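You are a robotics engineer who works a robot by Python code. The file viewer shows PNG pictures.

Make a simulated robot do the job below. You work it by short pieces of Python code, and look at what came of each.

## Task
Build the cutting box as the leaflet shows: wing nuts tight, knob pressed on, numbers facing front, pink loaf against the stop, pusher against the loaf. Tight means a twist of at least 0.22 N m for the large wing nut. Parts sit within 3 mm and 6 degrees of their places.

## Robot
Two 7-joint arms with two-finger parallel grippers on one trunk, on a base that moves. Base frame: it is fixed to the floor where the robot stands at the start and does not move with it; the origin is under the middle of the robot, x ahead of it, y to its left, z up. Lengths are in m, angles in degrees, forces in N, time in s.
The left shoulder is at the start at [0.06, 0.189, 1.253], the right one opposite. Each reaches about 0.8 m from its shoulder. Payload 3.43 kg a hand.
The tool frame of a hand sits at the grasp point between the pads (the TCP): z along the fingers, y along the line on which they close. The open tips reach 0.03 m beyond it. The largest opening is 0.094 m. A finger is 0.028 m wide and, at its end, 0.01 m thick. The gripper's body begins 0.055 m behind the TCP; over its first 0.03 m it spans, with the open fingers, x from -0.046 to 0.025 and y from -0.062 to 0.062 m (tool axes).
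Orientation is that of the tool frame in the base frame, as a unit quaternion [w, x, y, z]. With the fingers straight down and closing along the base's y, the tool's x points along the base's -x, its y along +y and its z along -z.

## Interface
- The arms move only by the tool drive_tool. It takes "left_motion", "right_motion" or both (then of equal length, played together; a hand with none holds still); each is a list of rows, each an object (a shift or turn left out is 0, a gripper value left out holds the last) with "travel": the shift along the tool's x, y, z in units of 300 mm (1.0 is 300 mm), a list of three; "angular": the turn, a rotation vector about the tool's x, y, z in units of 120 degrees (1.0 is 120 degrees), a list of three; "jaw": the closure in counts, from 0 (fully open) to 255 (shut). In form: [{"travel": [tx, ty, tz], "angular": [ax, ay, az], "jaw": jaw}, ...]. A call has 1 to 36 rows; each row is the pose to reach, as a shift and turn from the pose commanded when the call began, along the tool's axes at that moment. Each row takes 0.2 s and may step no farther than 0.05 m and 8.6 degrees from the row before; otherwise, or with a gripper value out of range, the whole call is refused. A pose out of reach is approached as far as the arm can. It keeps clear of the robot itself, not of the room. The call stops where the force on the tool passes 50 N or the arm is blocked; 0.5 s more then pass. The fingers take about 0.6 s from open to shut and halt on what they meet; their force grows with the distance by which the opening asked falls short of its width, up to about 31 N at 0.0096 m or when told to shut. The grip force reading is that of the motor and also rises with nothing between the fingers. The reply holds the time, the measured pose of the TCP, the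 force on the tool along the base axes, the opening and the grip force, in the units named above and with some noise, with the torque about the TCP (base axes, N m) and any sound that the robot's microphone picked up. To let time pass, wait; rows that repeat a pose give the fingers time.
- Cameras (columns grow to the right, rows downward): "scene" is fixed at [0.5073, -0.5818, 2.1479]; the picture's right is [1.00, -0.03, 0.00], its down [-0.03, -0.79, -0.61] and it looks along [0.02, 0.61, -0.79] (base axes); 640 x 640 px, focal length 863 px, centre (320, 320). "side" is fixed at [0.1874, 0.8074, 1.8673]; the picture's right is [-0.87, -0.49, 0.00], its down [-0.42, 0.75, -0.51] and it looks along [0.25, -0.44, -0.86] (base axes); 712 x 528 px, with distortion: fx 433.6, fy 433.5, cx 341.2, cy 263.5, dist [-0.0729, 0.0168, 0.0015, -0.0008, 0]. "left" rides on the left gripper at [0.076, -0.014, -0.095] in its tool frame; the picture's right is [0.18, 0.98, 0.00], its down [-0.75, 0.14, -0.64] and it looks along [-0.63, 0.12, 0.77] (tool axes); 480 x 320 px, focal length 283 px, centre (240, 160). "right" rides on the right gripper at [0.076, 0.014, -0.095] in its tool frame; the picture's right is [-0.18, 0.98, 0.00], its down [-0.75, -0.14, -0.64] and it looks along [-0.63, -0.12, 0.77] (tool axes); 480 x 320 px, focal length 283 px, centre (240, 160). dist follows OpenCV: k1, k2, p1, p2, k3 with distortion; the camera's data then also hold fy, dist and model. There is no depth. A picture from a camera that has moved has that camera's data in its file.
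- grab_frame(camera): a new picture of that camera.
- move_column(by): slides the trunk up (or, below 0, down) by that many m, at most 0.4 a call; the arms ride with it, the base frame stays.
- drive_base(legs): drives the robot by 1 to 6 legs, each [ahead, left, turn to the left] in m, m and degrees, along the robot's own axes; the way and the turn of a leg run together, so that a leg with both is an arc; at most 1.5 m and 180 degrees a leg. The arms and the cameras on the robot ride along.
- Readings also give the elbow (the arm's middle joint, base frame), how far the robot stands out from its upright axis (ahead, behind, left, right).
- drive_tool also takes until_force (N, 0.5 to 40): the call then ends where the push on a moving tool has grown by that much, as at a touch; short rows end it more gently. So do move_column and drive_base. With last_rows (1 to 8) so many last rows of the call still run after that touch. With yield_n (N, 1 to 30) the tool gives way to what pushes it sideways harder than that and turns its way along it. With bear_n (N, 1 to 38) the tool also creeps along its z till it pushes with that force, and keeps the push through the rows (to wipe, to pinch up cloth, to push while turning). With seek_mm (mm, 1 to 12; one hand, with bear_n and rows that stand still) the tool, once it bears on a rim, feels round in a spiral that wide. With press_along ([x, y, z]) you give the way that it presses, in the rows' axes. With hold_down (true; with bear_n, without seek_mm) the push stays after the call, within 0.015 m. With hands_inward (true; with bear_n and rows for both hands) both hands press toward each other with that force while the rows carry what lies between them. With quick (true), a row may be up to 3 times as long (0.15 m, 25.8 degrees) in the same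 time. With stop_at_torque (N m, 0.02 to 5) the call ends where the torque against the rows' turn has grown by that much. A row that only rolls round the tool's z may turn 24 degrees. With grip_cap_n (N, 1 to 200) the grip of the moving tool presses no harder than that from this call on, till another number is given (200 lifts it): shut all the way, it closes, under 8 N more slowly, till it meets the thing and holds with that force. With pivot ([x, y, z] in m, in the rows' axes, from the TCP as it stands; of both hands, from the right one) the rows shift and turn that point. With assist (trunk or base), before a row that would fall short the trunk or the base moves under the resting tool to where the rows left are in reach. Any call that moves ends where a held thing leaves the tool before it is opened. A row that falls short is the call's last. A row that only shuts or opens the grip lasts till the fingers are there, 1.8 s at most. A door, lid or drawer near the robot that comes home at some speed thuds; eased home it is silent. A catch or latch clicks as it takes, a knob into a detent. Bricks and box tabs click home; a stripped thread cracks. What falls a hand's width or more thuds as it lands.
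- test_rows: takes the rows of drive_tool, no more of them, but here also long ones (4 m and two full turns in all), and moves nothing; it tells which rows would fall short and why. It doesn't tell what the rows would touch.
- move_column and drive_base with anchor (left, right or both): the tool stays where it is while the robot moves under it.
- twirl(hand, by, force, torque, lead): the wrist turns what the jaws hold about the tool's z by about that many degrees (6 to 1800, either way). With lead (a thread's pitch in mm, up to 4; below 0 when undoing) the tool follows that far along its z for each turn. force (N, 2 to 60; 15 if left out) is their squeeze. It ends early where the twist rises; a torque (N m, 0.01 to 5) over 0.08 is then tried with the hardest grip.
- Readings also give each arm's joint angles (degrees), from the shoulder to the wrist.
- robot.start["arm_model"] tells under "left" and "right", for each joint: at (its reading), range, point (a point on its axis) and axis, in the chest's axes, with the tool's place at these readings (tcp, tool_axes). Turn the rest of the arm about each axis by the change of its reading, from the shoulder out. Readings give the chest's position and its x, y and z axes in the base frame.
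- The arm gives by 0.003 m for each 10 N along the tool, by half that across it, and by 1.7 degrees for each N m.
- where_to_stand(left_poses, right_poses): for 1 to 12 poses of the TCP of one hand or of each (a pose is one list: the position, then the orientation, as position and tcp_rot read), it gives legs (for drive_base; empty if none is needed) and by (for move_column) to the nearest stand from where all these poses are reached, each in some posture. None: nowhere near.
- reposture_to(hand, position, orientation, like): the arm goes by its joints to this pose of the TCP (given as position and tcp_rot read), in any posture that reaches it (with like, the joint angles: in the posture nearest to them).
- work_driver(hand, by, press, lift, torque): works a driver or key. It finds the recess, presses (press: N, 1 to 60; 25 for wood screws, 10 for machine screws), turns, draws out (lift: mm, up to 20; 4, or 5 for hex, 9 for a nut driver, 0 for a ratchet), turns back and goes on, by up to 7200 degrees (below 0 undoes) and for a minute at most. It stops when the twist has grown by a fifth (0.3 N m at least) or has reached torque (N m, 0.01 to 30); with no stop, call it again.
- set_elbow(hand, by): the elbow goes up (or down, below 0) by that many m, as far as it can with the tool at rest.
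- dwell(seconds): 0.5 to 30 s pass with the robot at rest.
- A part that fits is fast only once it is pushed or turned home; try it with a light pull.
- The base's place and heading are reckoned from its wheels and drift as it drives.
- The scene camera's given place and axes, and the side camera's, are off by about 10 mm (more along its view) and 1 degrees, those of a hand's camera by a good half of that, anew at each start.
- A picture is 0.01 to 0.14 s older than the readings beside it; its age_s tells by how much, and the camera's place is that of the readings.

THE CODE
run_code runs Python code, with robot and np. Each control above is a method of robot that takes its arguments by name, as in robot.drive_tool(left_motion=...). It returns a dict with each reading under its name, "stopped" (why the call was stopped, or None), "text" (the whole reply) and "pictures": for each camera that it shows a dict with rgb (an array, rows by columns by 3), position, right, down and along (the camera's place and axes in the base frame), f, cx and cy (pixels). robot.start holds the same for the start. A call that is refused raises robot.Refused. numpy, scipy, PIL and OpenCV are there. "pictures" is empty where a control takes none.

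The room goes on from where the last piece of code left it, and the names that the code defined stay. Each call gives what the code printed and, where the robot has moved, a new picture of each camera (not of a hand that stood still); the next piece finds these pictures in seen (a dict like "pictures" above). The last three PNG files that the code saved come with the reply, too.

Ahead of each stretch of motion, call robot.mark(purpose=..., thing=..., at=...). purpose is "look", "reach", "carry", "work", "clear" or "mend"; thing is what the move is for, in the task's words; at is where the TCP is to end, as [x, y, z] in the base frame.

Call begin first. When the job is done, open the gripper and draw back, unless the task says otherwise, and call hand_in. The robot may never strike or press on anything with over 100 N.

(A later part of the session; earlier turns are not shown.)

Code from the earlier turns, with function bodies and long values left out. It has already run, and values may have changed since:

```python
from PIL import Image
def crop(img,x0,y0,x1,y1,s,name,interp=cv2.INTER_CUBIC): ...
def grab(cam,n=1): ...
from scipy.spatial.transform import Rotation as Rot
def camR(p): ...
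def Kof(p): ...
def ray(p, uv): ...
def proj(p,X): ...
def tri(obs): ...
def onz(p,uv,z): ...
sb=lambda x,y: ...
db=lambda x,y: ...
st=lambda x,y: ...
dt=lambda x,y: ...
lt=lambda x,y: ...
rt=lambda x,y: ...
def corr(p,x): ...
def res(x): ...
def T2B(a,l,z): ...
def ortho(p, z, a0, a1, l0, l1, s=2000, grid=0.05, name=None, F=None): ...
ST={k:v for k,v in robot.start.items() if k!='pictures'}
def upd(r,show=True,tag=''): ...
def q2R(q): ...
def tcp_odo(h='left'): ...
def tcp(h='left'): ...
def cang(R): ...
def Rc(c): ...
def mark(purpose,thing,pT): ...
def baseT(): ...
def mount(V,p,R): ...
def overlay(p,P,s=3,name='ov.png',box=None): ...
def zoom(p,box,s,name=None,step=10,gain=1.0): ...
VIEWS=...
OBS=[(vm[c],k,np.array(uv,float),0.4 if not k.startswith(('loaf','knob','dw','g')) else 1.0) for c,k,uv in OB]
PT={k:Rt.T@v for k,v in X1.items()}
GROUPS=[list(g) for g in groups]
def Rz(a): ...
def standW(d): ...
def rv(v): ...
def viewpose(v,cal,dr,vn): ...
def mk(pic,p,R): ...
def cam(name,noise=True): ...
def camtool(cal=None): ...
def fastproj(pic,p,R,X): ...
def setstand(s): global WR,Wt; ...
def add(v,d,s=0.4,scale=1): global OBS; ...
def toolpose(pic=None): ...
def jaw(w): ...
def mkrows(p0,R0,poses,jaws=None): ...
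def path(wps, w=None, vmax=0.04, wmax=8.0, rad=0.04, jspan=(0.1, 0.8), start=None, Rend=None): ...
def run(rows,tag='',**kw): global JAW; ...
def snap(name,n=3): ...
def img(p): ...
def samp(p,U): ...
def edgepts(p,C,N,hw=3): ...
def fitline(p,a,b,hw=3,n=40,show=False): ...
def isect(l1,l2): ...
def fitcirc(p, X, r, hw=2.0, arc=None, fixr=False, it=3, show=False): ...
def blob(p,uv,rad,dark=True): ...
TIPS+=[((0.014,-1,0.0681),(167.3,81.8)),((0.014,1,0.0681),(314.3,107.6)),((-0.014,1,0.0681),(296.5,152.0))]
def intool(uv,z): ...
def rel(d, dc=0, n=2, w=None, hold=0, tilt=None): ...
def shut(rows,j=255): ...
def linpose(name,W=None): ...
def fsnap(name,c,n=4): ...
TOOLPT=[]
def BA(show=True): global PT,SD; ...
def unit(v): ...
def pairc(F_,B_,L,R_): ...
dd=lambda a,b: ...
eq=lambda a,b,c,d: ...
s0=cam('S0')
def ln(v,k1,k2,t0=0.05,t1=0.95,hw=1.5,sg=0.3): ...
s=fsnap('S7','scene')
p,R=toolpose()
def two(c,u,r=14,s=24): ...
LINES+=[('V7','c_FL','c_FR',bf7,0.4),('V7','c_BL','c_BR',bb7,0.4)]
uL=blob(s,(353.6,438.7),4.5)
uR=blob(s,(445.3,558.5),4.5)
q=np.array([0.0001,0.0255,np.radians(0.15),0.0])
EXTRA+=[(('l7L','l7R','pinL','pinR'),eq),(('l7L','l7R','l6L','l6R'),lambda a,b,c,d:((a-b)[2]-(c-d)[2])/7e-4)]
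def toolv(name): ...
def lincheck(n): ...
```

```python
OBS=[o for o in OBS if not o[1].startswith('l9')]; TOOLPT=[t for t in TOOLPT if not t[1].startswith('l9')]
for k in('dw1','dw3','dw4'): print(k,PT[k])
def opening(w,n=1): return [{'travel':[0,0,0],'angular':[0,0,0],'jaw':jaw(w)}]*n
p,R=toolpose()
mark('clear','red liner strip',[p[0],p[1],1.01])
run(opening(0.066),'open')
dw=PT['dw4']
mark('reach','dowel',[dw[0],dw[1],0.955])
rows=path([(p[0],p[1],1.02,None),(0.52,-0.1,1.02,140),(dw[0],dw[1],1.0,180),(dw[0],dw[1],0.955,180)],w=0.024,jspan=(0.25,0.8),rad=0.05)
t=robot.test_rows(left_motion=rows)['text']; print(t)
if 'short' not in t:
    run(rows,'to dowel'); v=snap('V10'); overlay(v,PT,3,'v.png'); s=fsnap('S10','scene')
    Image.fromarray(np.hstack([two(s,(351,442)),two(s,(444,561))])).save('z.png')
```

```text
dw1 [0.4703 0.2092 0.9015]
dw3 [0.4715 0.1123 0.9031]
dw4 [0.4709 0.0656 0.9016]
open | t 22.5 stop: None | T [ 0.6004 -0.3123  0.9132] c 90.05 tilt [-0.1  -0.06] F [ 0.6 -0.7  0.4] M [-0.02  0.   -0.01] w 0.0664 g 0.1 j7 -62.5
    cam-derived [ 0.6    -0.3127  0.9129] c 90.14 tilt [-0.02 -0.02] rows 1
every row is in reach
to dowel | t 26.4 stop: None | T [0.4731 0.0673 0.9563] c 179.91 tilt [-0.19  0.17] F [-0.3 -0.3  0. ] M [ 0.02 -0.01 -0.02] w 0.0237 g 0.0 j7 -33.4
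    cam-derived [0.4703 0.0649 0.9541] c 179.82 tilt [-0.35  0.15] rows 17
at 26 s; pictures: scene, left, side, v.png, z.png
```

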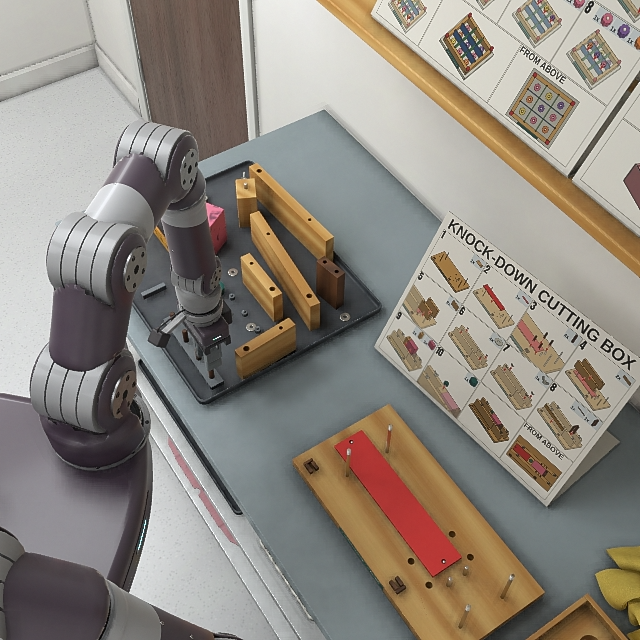

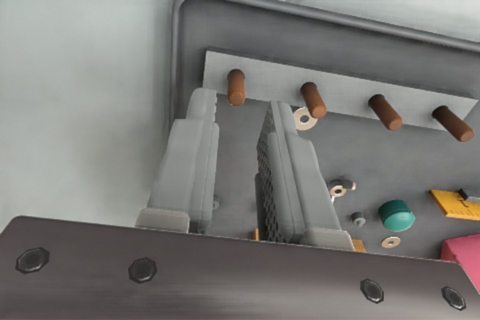

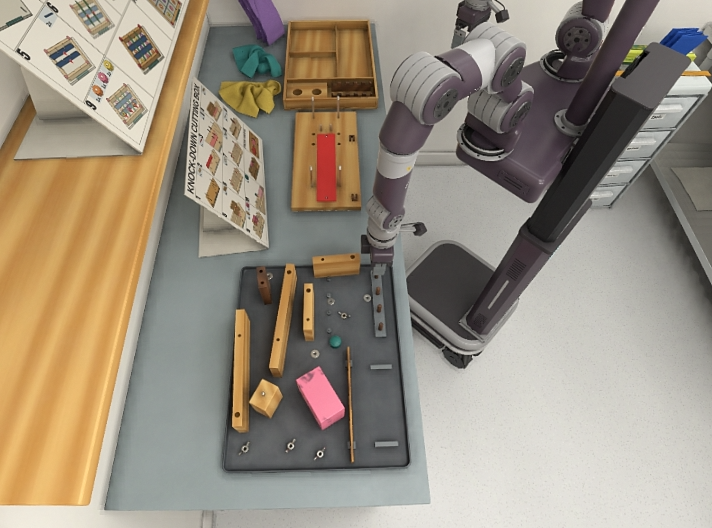

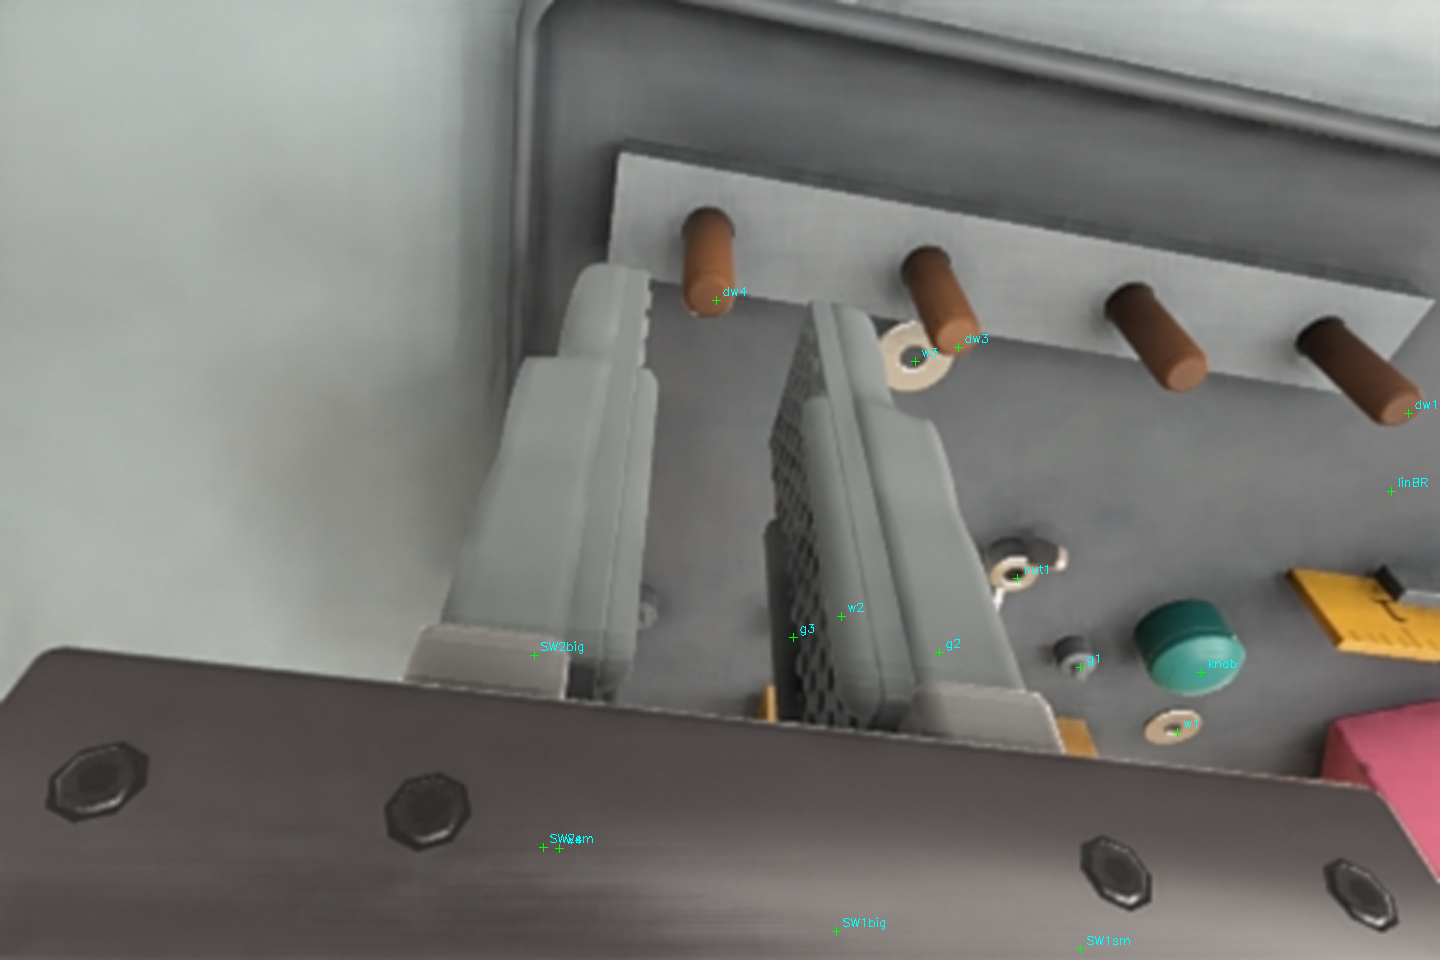

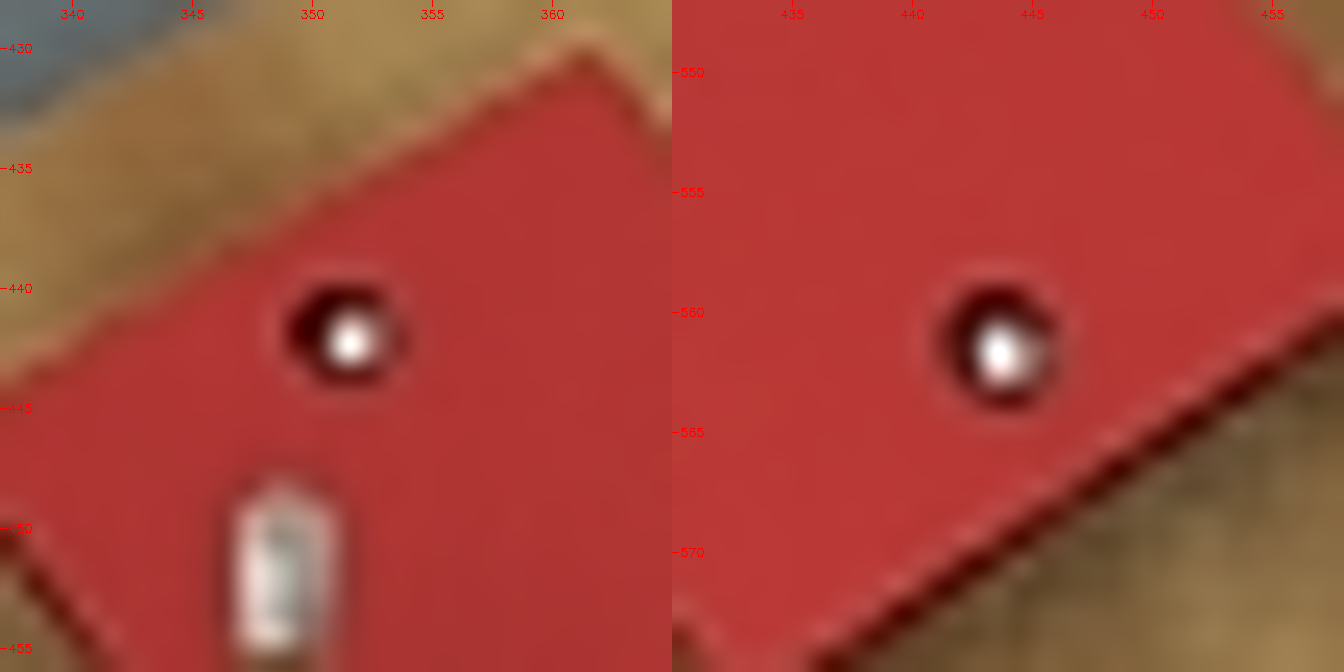

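```python
zoom(v,(190,40,340,160),10,'a.png'); zoom(v,(320,80,480,260),8,'b.png'); zoom(s0,(155,305,230,395),14,'c.png');
```

```text
at 26 s; pictures: a.png, b.png, c.png
```

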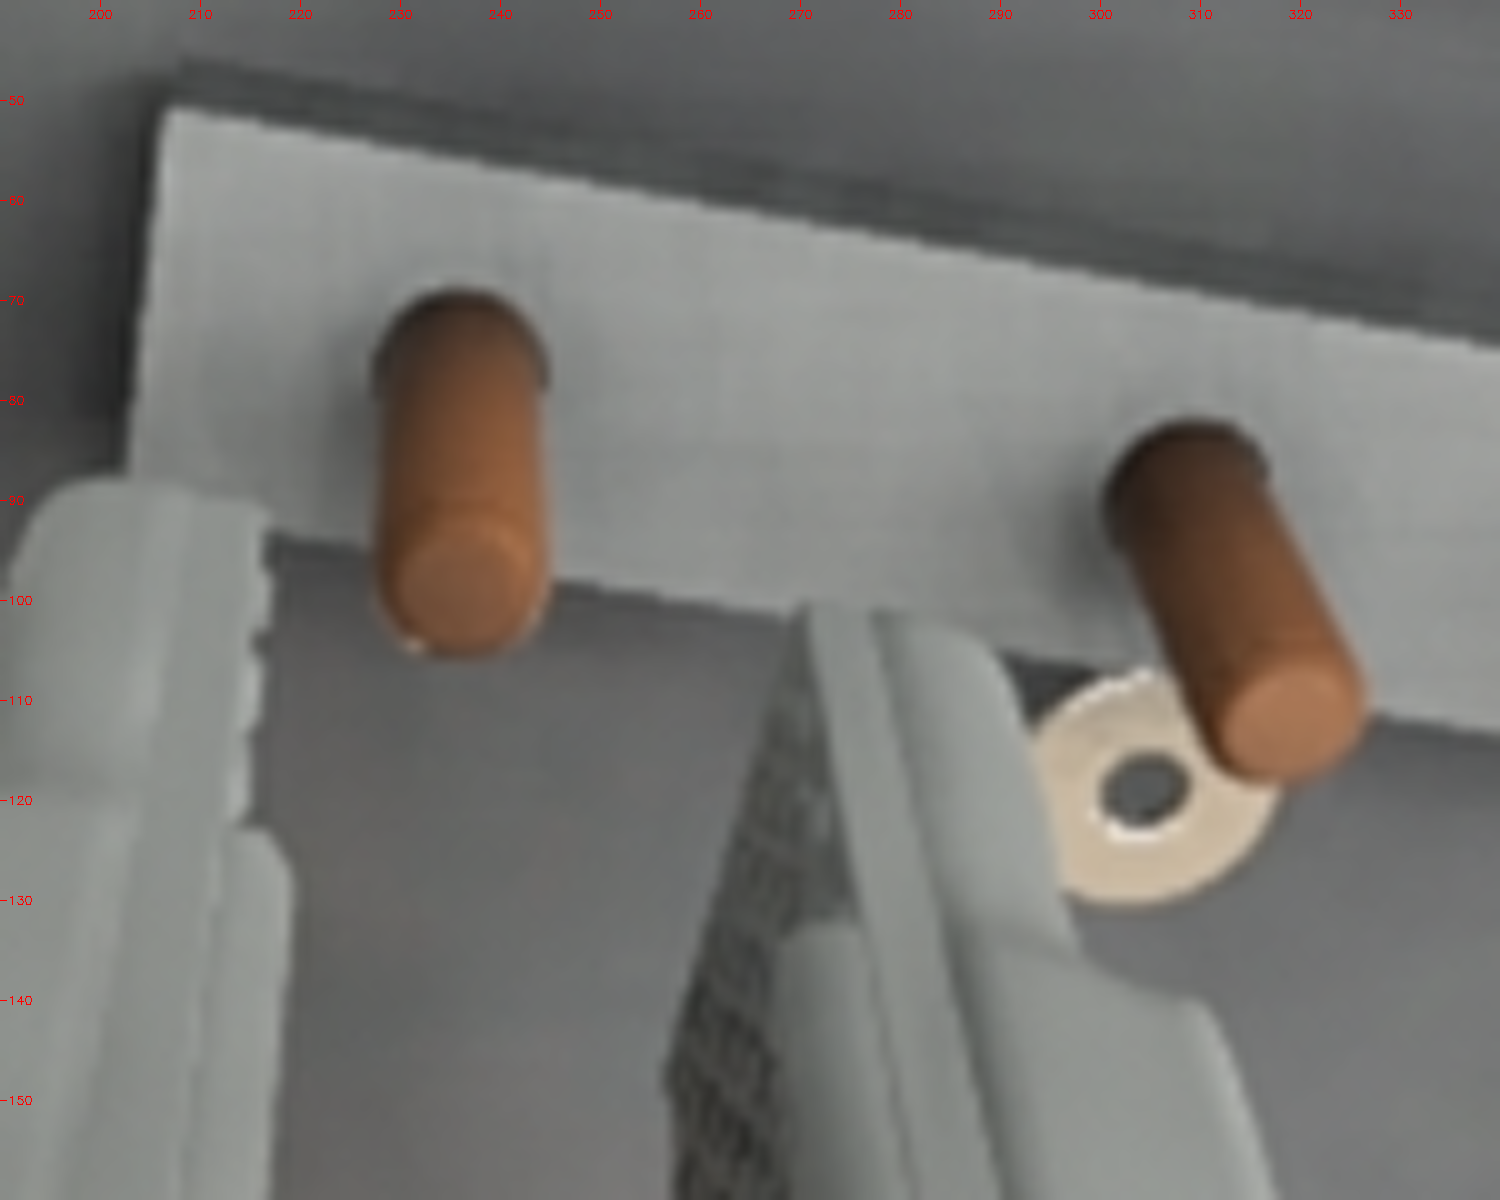

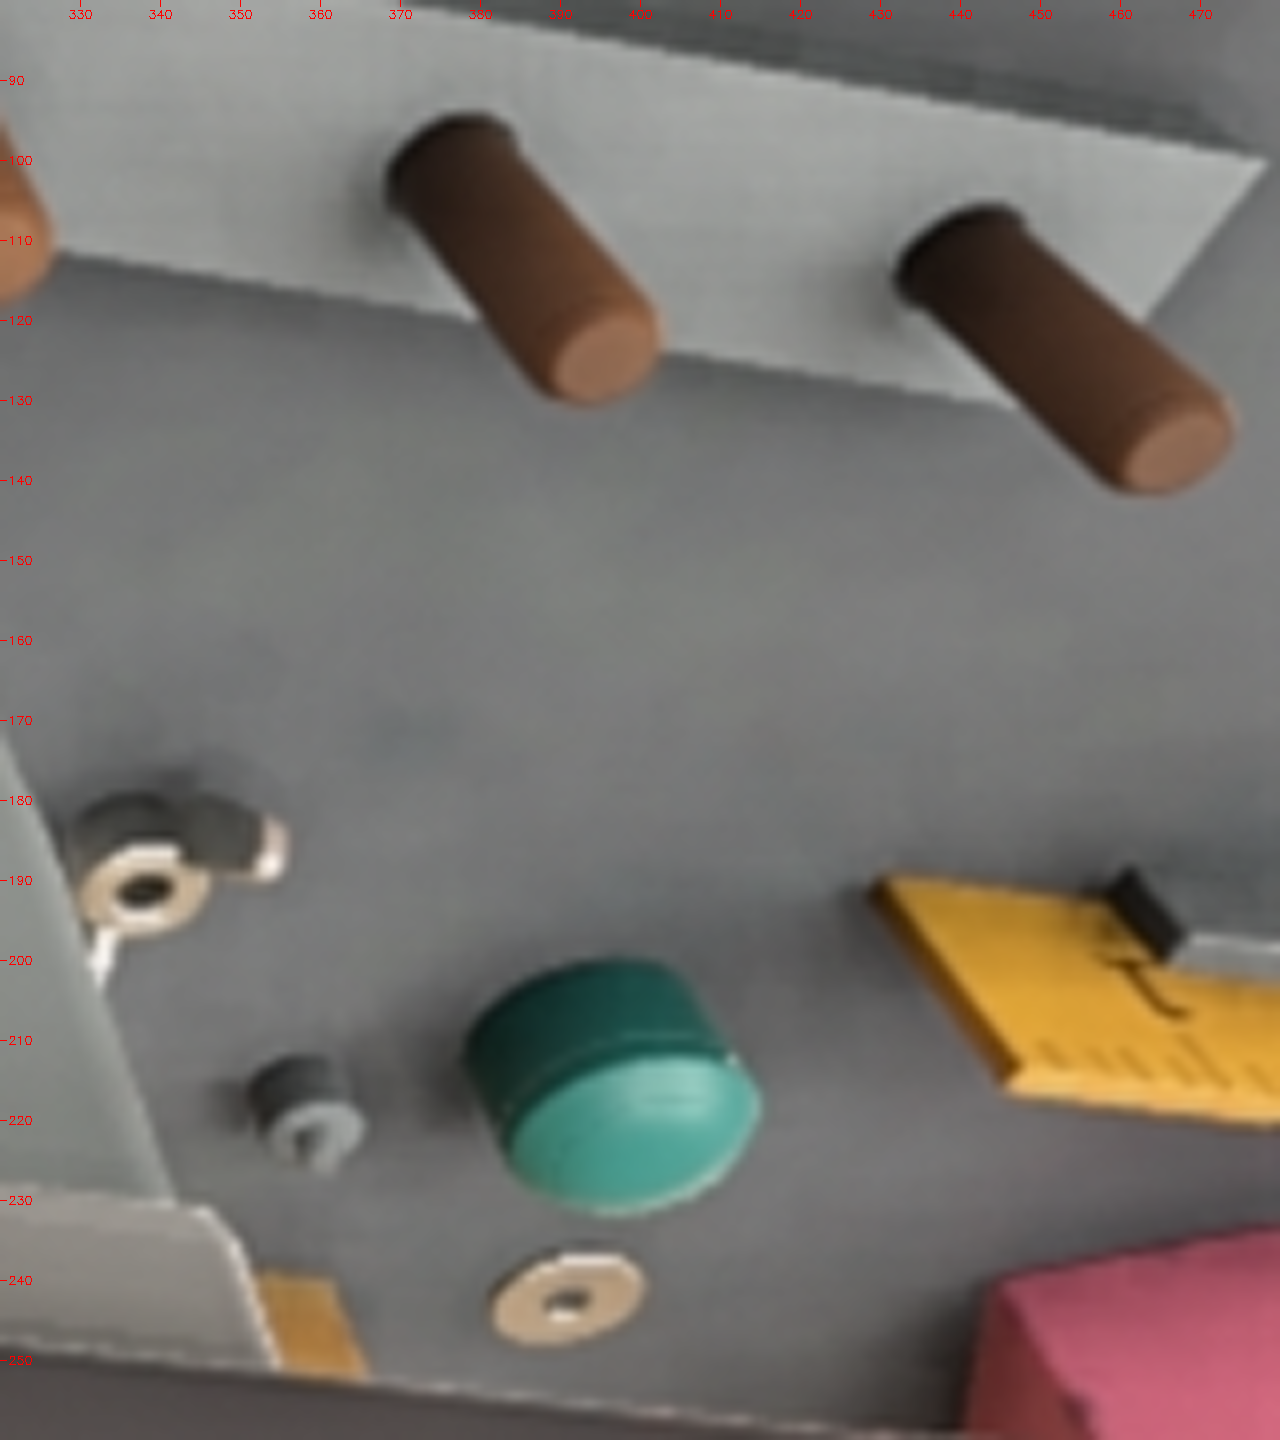

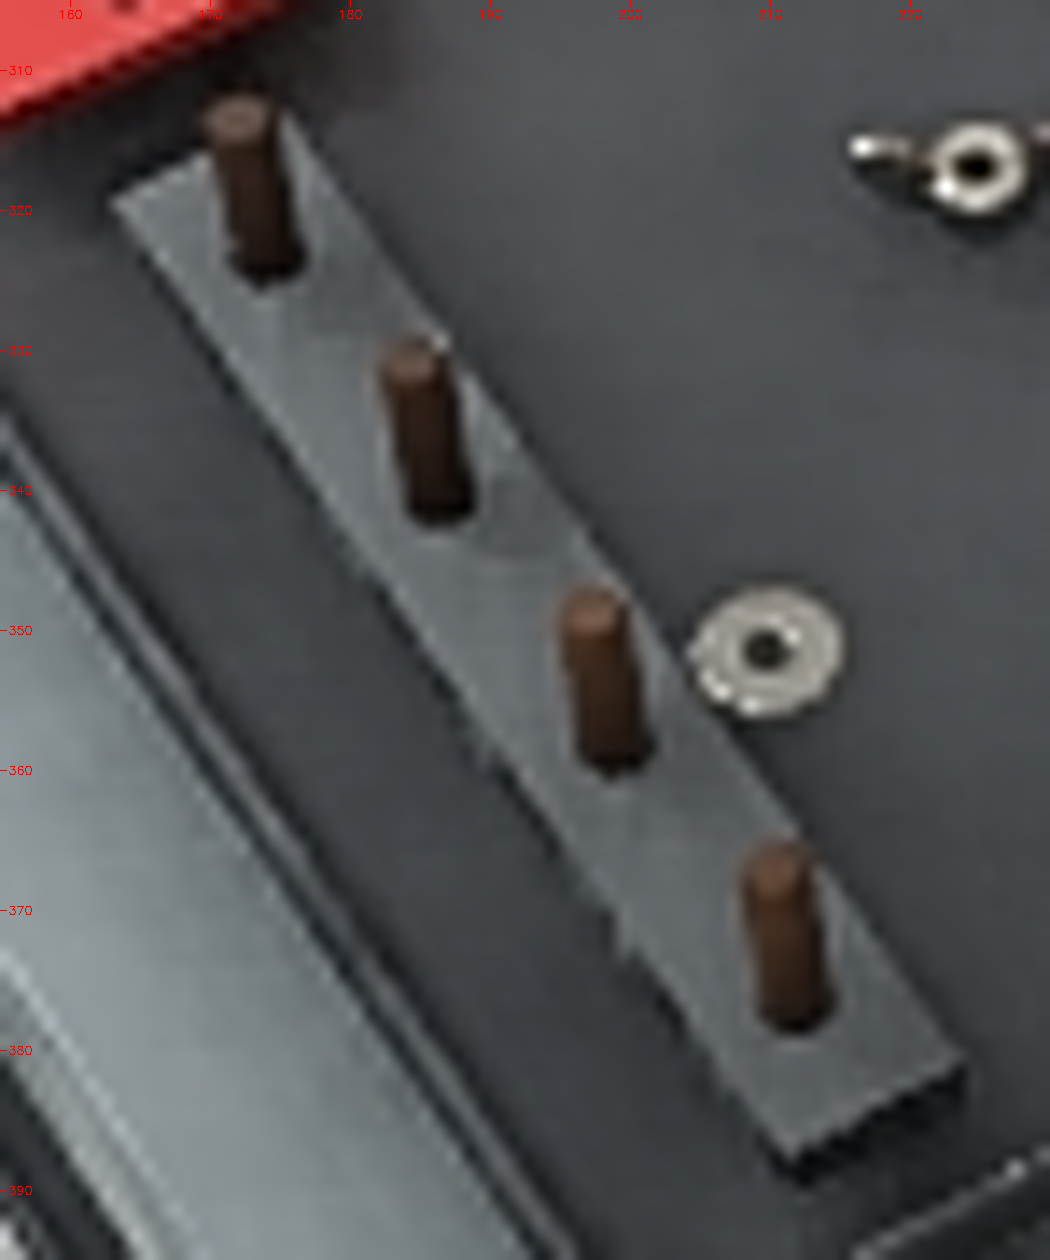

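```python
OBS=[o for o in OBS if not o[1].startswith(('dw','g1','g2','g3','knob'))]
for k in('dw1','dw3','dw4'): PT.pop(k,None)
add('V10',{'dw4':(236.0,99.3),'dw3':(318.6,112.3),'dw2':(395.3,124.8),'dw1':(467.0,136.3),'rkFR':(206.6,50.6),'rkFL':(478.5,100),'w3':(304.4,119.3),'w1':(391,242.4),'nut1':(338,191.2)},0.35)
add('S0',{'dw1':(172.0,313.3),'dw2':(184.4,330.8),'dw3':(197.2,348.5),'dw4':(210.3,366.8),'rkFL':(163,319.3),'rkFR':(211.3,387.5),'w3':(209.8,351.5),'nut1':(224.7,316.9)},0.3)
GROUPS+=[['dw1','dw2','dw3','dw4'],['rkFL','rkFR'],['nut1','nut2','nut3']]
TIPS+=[((0.014,1,0.0237),(270.3,100.3)),((-0.014,1,0.0237),(256.3,147.0)),((0.014,-1,0.0237),(217.5,90.5))]
BA(); v=cam('V10')
for k in('dw1','dw2','dw3','dw4','rkFR','w1','w3','nut1'): print(k,PT[k])
zr=PT['rkFR'][2]
for k,u in zip(('dw4','dw3','dw2','dw1'),((236.0,77.0),(308.5,89.5),(376.3,101.3),(440,112.5))):
    fitcirc(v,onz(v,u,zr),0.005,arc=(95,265),show=True)
print('dowel dia',np.linalg.norm(onz(v,(227.6,96),PT['dw4'][2]-0.002)-onz(v,(244.9,99),PT['dw4'][2]-0.002)))
fitcirc(v,PT['w1'],0.01,show=True); print(toolv('V10')[0])
```

```text
left [-0.5 -1.2  7.4] [ 0.17  0.55 -0.06] +- [0.3 0.5 0.7] [0.1  0.1  0.08] tip [-0.3  0.4 -0.2] 1.1 cam [ 0.0721 -0.0138 -0.0885]
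drift {0: array([ 0.,  0., -0.]), 1: array([-1.78,  0.79,  0.37])}
V9 [-0.2   0.   -0.48] [ 0.009  0.012 -0.021]
V10 [0.44 0.59 0.86] [ 0.045 -0.047  0.032]
dw1 [0.4703 0.209  0.902 ]
dw2 [0.4707 0.1608 0.902 ]
dw3 [0.4711 0.1129 0.902 ]
dw4 [0.4716 0.0649 0.902 ]
rkFR [0.4588 0.0447 0.8718]
w1 [0.6289 0.2655 0.8648]
w3 [0.4973 0.1207 0.8648]
nut1 [0.5579 0.1712 0.8715]
circ [0.4721 0.0651 0.8718] d 11.19 mm mad 0.06 mm
circ [0.4716 0.1133 0.8718] d 10.99 mm mad 0.06 mm
circ [0.4714 0.1616 0.8718] d 11.19 mm mad 0.07 mm
circ [0.4711 0.2099 0.8718] d 11.08 mm mad 0.08 mm
dowel dia 0.009810625110135047
circ [0.6291 0.2657 0.8648] d 19.99 mm mad 0.22 mm
[0.471  0.0657 0.955 ]
at 26 s; pictures: none, as the robot has not moved
```

```python
p_,R_=toolv('V10'); tg=PT['dw4']+[0.0002,0.0001,0.017]
mark('reach','dowel',tg)
run(shut(rel(tg-p_,0,3)),'grip dowel',grip_cap_n=20); v=snap('V11')
p,R=toolpose(); h=PT['h_FL']
def carry(wps,thing,at,purpose='carry',**kw):
    rows=path(wps,**kw); t=robot.test_rows(left_motion=rows)['text']
    if 'short' in t or len(rows)>36: raise Exception(t+' %d'%len(rows))
    mark(purpose,thing,at); return run(rows,purpose+' '+thing)
if 0.007<ST['left_grip_width']<0.012:
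    carry([(p[0],p[1],0.985,None),(0.48,-0.25,0.985,180),(h[0],h[1],0.975,180),(h[0],h[1],0.952,180)],'dowel',h+[0,0,0.04],rad=0.03)
    v=snap('V12'); overlay(v,PT,3,'v.png'); zoom(v,(190,40,310,200),8,'a.png'); zoom(cam('V11'),(190,40,310,200),8,'b.png')
```

```text
grip dowel | t 28.3 stop: None | T [0.4733 0.0668 0.9205] c 179.81 tilt [-0.5 -0.1] F [-0.6  0.1  0.1] M [-0.01  0.03  0.03] w 0.0088 g 20.8 j7 -29.1
    cam-derived [0.4729 0.0652 0.9185] c 179.83 tilt [-0.56  0.03] rows 4
carry dowel | t 32.0 stop: None | T [ 0.5612 -0.4078  0.9538] c 180.14 tilt [0.36 0.02] F [0.2 0.3 1. ] M [-0.01 -0.02  0.01] w 0.0088 g 20.4 j7 42.0
    cam-derived [ 0.561  -0.4087  0.9537] c 180.15 tilt [ 0.31 -0.05] rows 17
at 32 s; pictures: scene, left, side, v.png, a.png, b.png
```

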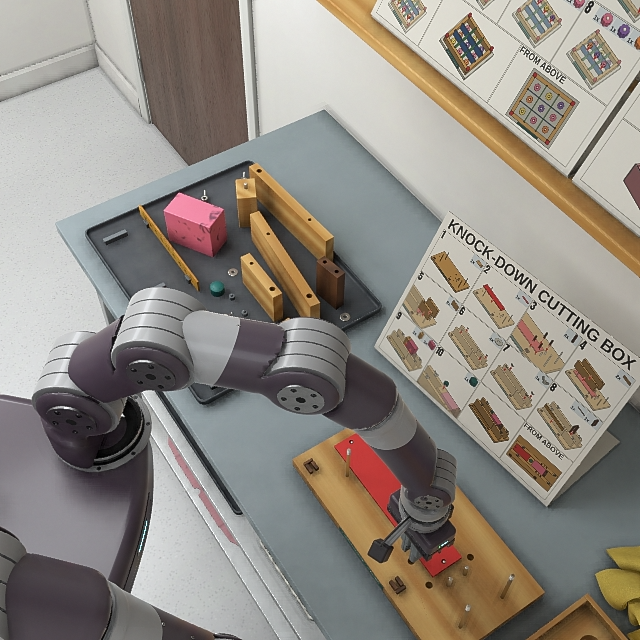

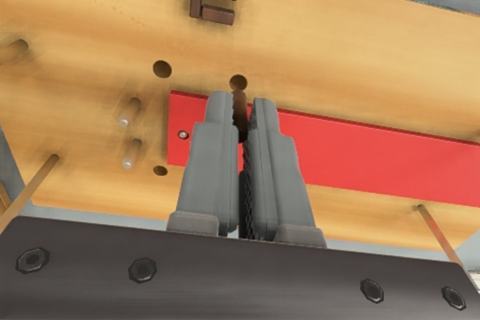

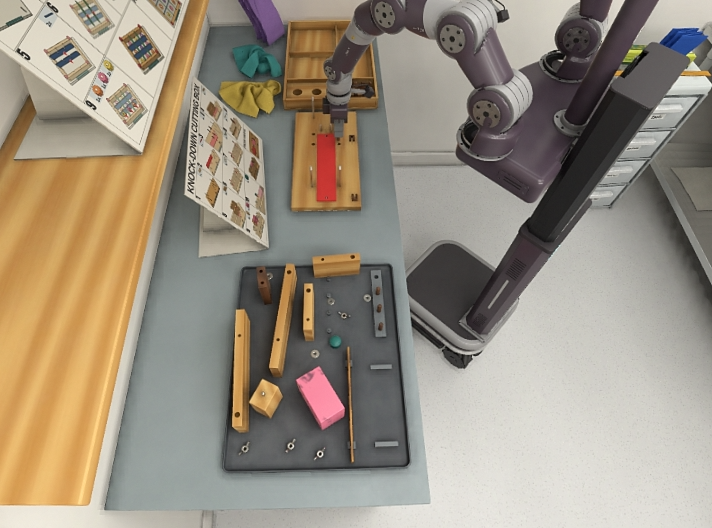

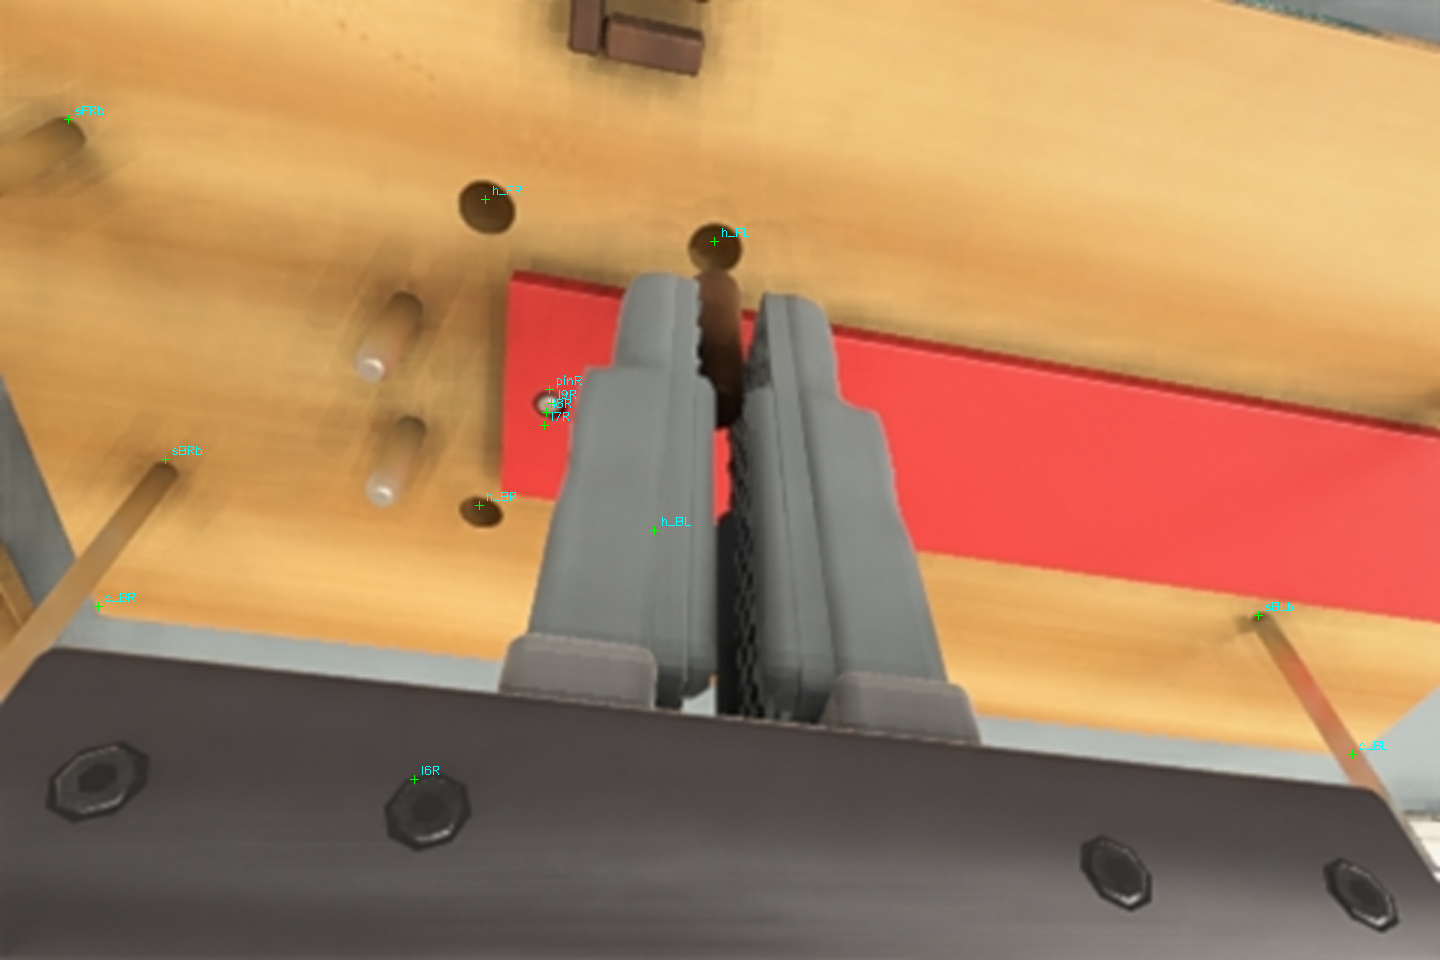

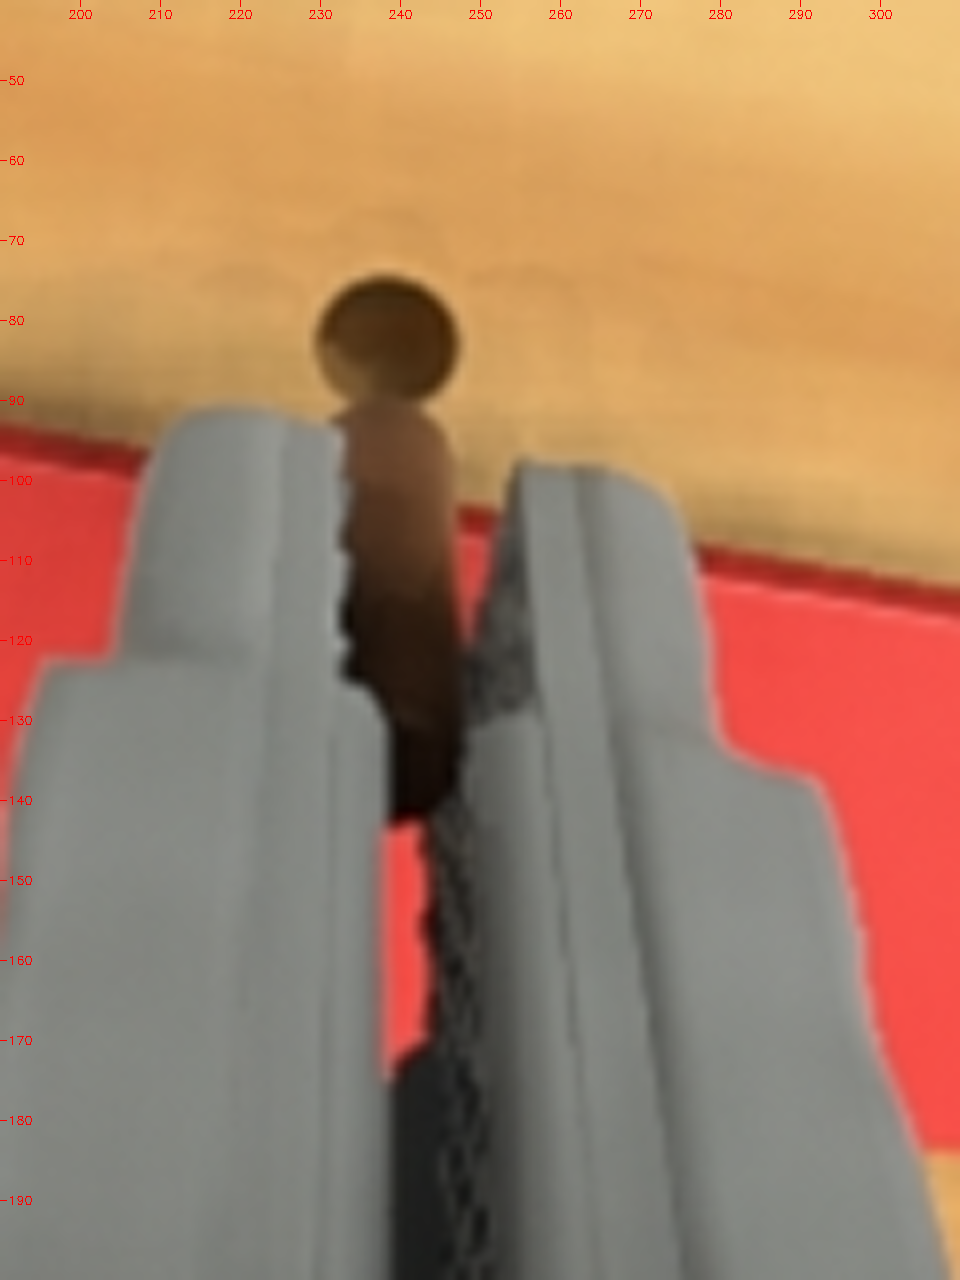

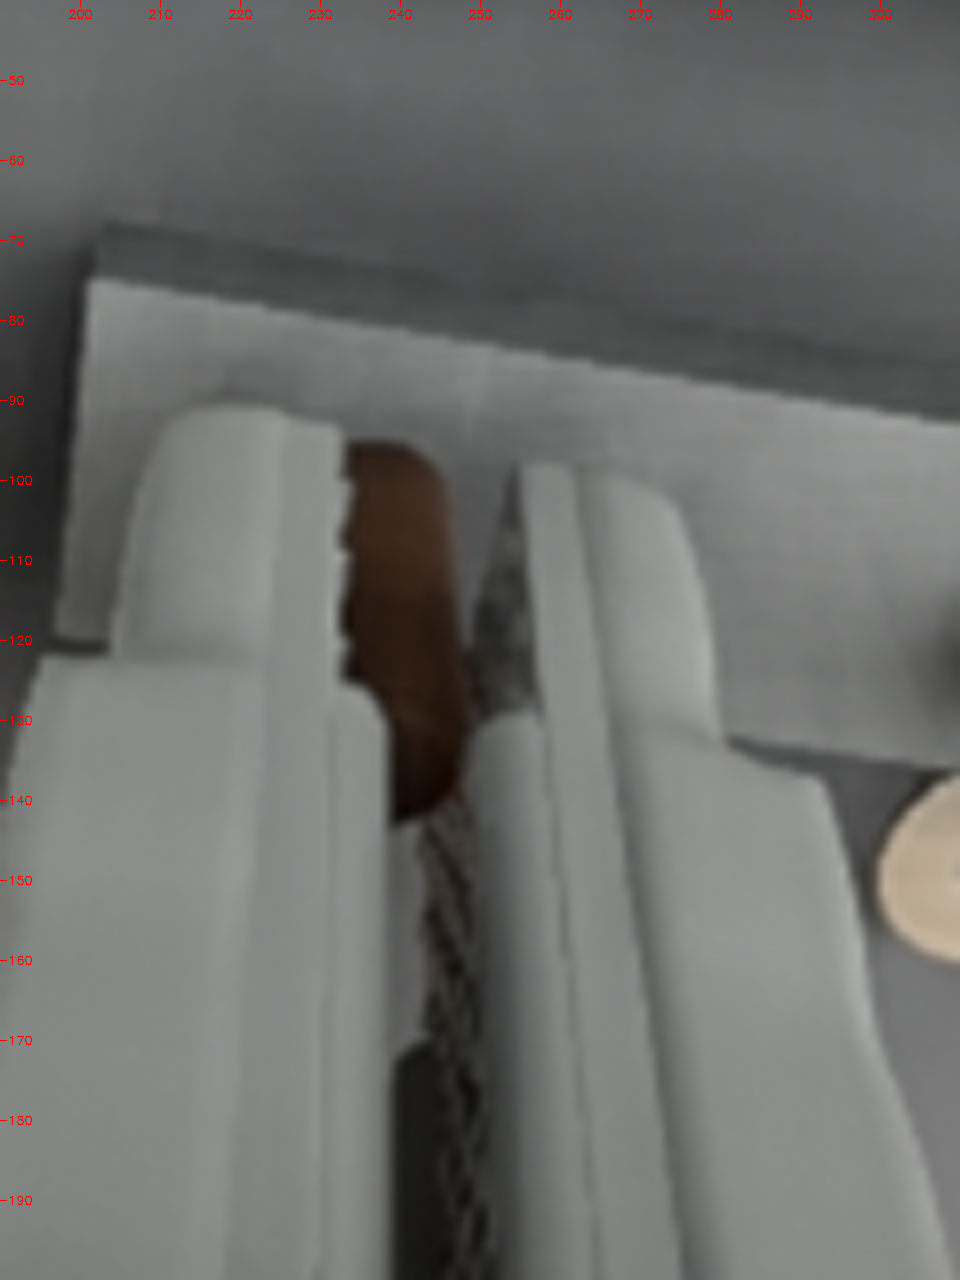

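```python
def holes(name,ks,r=0.00537,off=(0,0,0),sg=0.25,hw=3):
    c=cam(name); o={}
    for k,arc in ks.items():
        u,X,rr=fitcirc(c,PT[k]+off,r,hw=hw,arc=arc,fixr=arc is not None,show=True); o[k]=u
    add(name,o,sg)
holes('V12',{'h_FR':None,'h_BR':None,'h_FL':(60,300)},off=np.array([0.0015,0,0]))
v=cam('V12'); add('V12',{'c_BR':(97/3,616/3)},0.6)
LINES.append(('V12','c_BL','c_BR',fitline(v,(40,206.5),(155,218.5),show=True),0.4)); LINES.append(('V12','c_BL','c_BR',fitline(v,(330,238.3),(440,250),show=True),0.4))
add('V12',{'spF':(370/3,367/3),'spB':(380/3,493/3)},0.4); add('S0',{'spF':(449.6,579.0),'spB':(466.5,567.4)},0.4)
GROUPS.append(['spF','spB']); EXTRA.append((('spF','spB','pinL','pinR'),pairc))
v11=cam('V11'); add('V11',{'rkFR':(201.2,74.8)},0.35)
Image.fromarray(v11['rgb']).save('t.png')
u,X,r_=fitcirc(v11,PT['w3'],0.01,arc=(-100,20),fixr=True,show=True,hw=3); add('V11',{'w3':u},0.4)
LINES.append(('V11','rkFL','rkFR',fitline(v11,(205,75.3),(470,119),show=True),0.4))
BA()
for k in('h_FL','h_FR','h_BL','h_BR','spF','spB','dw4'): print(k,PT[k])
p_,R_=toolv('V11'); print('dowel top in tool from map',R_.T@(PT['dw4']-p_),'bottom',R_.T@(PT['dw4']+[0.0005,0.0002,-0.04]-p_))
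def dowel_in_tool(name,z0=0.0165):
    c=cam(name); ct=mk(VIEWS[name]['pic'],camtool()['position'],camR(camtool()))
    # near edge of the lower end, far edge of the upper end
    ub,Xb,_=fitcirc(ct,[0.001,0,z0+0.039],0.0049,arc=(-25,75),fixr=True,hw=2.5)
    ut,Xt,_=fitcirc(ct,[0.001,0,z0+0.0005],0.0044,arc=(130,180),fixr=True,hw=2.5)
    print('lower end',Xb,'upper end',Xt); return Xb,Xt
dowel_in_tool('V12')
p_,R_=toolv('V12'); print(p_,np.degrees(R_[:2,2]))
```

```text
circ [ 0.5618 -0.4538  0.8811] d 10.77 mm mad 0.05 mm
circ [ 0.6433 -0.4537  0.881 ] d 10.62 mm mad 0.08 mm
circ [ 0.5616 -0.4085  0.8811] d 10.74 mm mad 0.06 mm
line mad 0.14 g 12.8
line mad 0.16 g 11.3
circ [0.4978 0.1199 0.8648] d 20.00 mm mad 0.07 mm
line mad 0.1 g 39.9
left [-0.7 -1.3  7.4] [ 0.17  0.62 -0.02] +- [0.3 0.5 0.7] [0.09 0.09 0.07] tip [-0.3  0.4  0.1] 1.1 cam [ 0.0722 -0.014  -0.0884]
drift {0: array([ 0., -0., -0.]), 1: array([-1.95,  0.99,  0.36])}
V11 [-0.8   0.32  0.29] [ 0.024  0.005 -0.004]
V12 [-0.48 -0.25 -0.95] [ 0.071  0.065 -0.059]
h_FL [ 0.5601 -0.4086  0.8812]
h_FR [ 0.5601 -0.4535  0.8812]
h_BL [ 0.641  -0.4087  0.8811]
h_BR [ 0.641  -0.4535  0.8811]
spF [ 0.5844 -0.4696  0.905 ]
spB [ 0.6164 -0.4697  0.905 ]
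dw4 [0.4716 0.065  0.9022]
dowel top in tool from map [ 0.0001 -0.0008  0.0165] bottom [-0.0007 -0.0006  0.0565]
lower end [-0.0008 -0.0003  0.0555] upper end [ 0.0001 -0.0002  0.017 ]
[ 0.5601 -0.4087  0.9527] [0.2487 0.0185]
at 32 s; pictures: t.png
```

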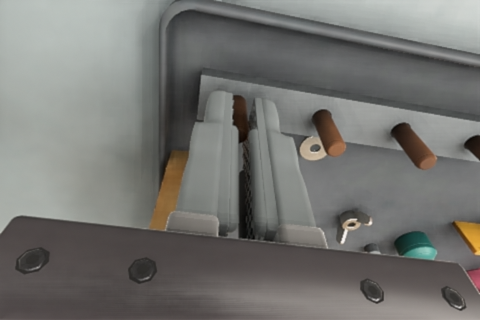

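```python
def Ralign(axis_t,c):
    # tool orientation with heading c that makes the held axis (tool frame) point straight down
    a=unit(np.array(axis_t,float)); v=np.cross(a,[0,0,1.]); n=np.linalg.norm(v)
    return Rc(c)@(rv(v/n*np.arcsin(n)) if n>1e-9 else np.eye(3))
def servo(cur,xt,targets,Rdes,jaws=None):
    # cur: tool pose by vision; held point xt goes through targets; the turn is done by the first target
    p0,R0=cur; xt=np.array(xt,float); dv=Rot.from_matrix(Rdes@R0.T).as_rotvec(); X=p0+R0@xt; poses=[]
    for i,(tg,n) in enumerate(targets):
        for t in np.linspace(0,1,n+1)[1:]:
            R=rv(dv*(t if i==0 else 1))@R0; poses.append((X+(np.array(tg)-X)*t-R@xt,R))
        X=np.array(tg,float)
    return mkrows(p0,R0,poses,jaws)
h=PT['h_FL']; xt=np.array([-0.0008,-0.0003,0.0565])
rows=servo(toolv('V12'),xt,[(h+[0,0,0.005],3),(h+[0,0,-0.022],7)],Ralign([-0.0006,0,0.04],180))
run(rows,'insert dowel',until_force=10); v=snap('V13'); zoom(v,(120,20,360,220),6,'a.png'); print('end z',toolpose()[0][2]-0.0565)
```

```text
insert dowel | t 34.5 stop: None | T [ 0.5612 -0.4077  0.9208] c 180.13 tilt [-0.55  0.15] F [0.7 0.3 8.3] M [ 0.03 -0.03 -0.02] w 0.0088 g 20.8 j7 40.6
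    cam-derived [ 0.5599 -0.4099  0.9199] c 180.01 tilt [-0.63  0.09] rows 10
end z 0.8633911838693864
at 35 s; pictures: scene, left, side, a.png
```

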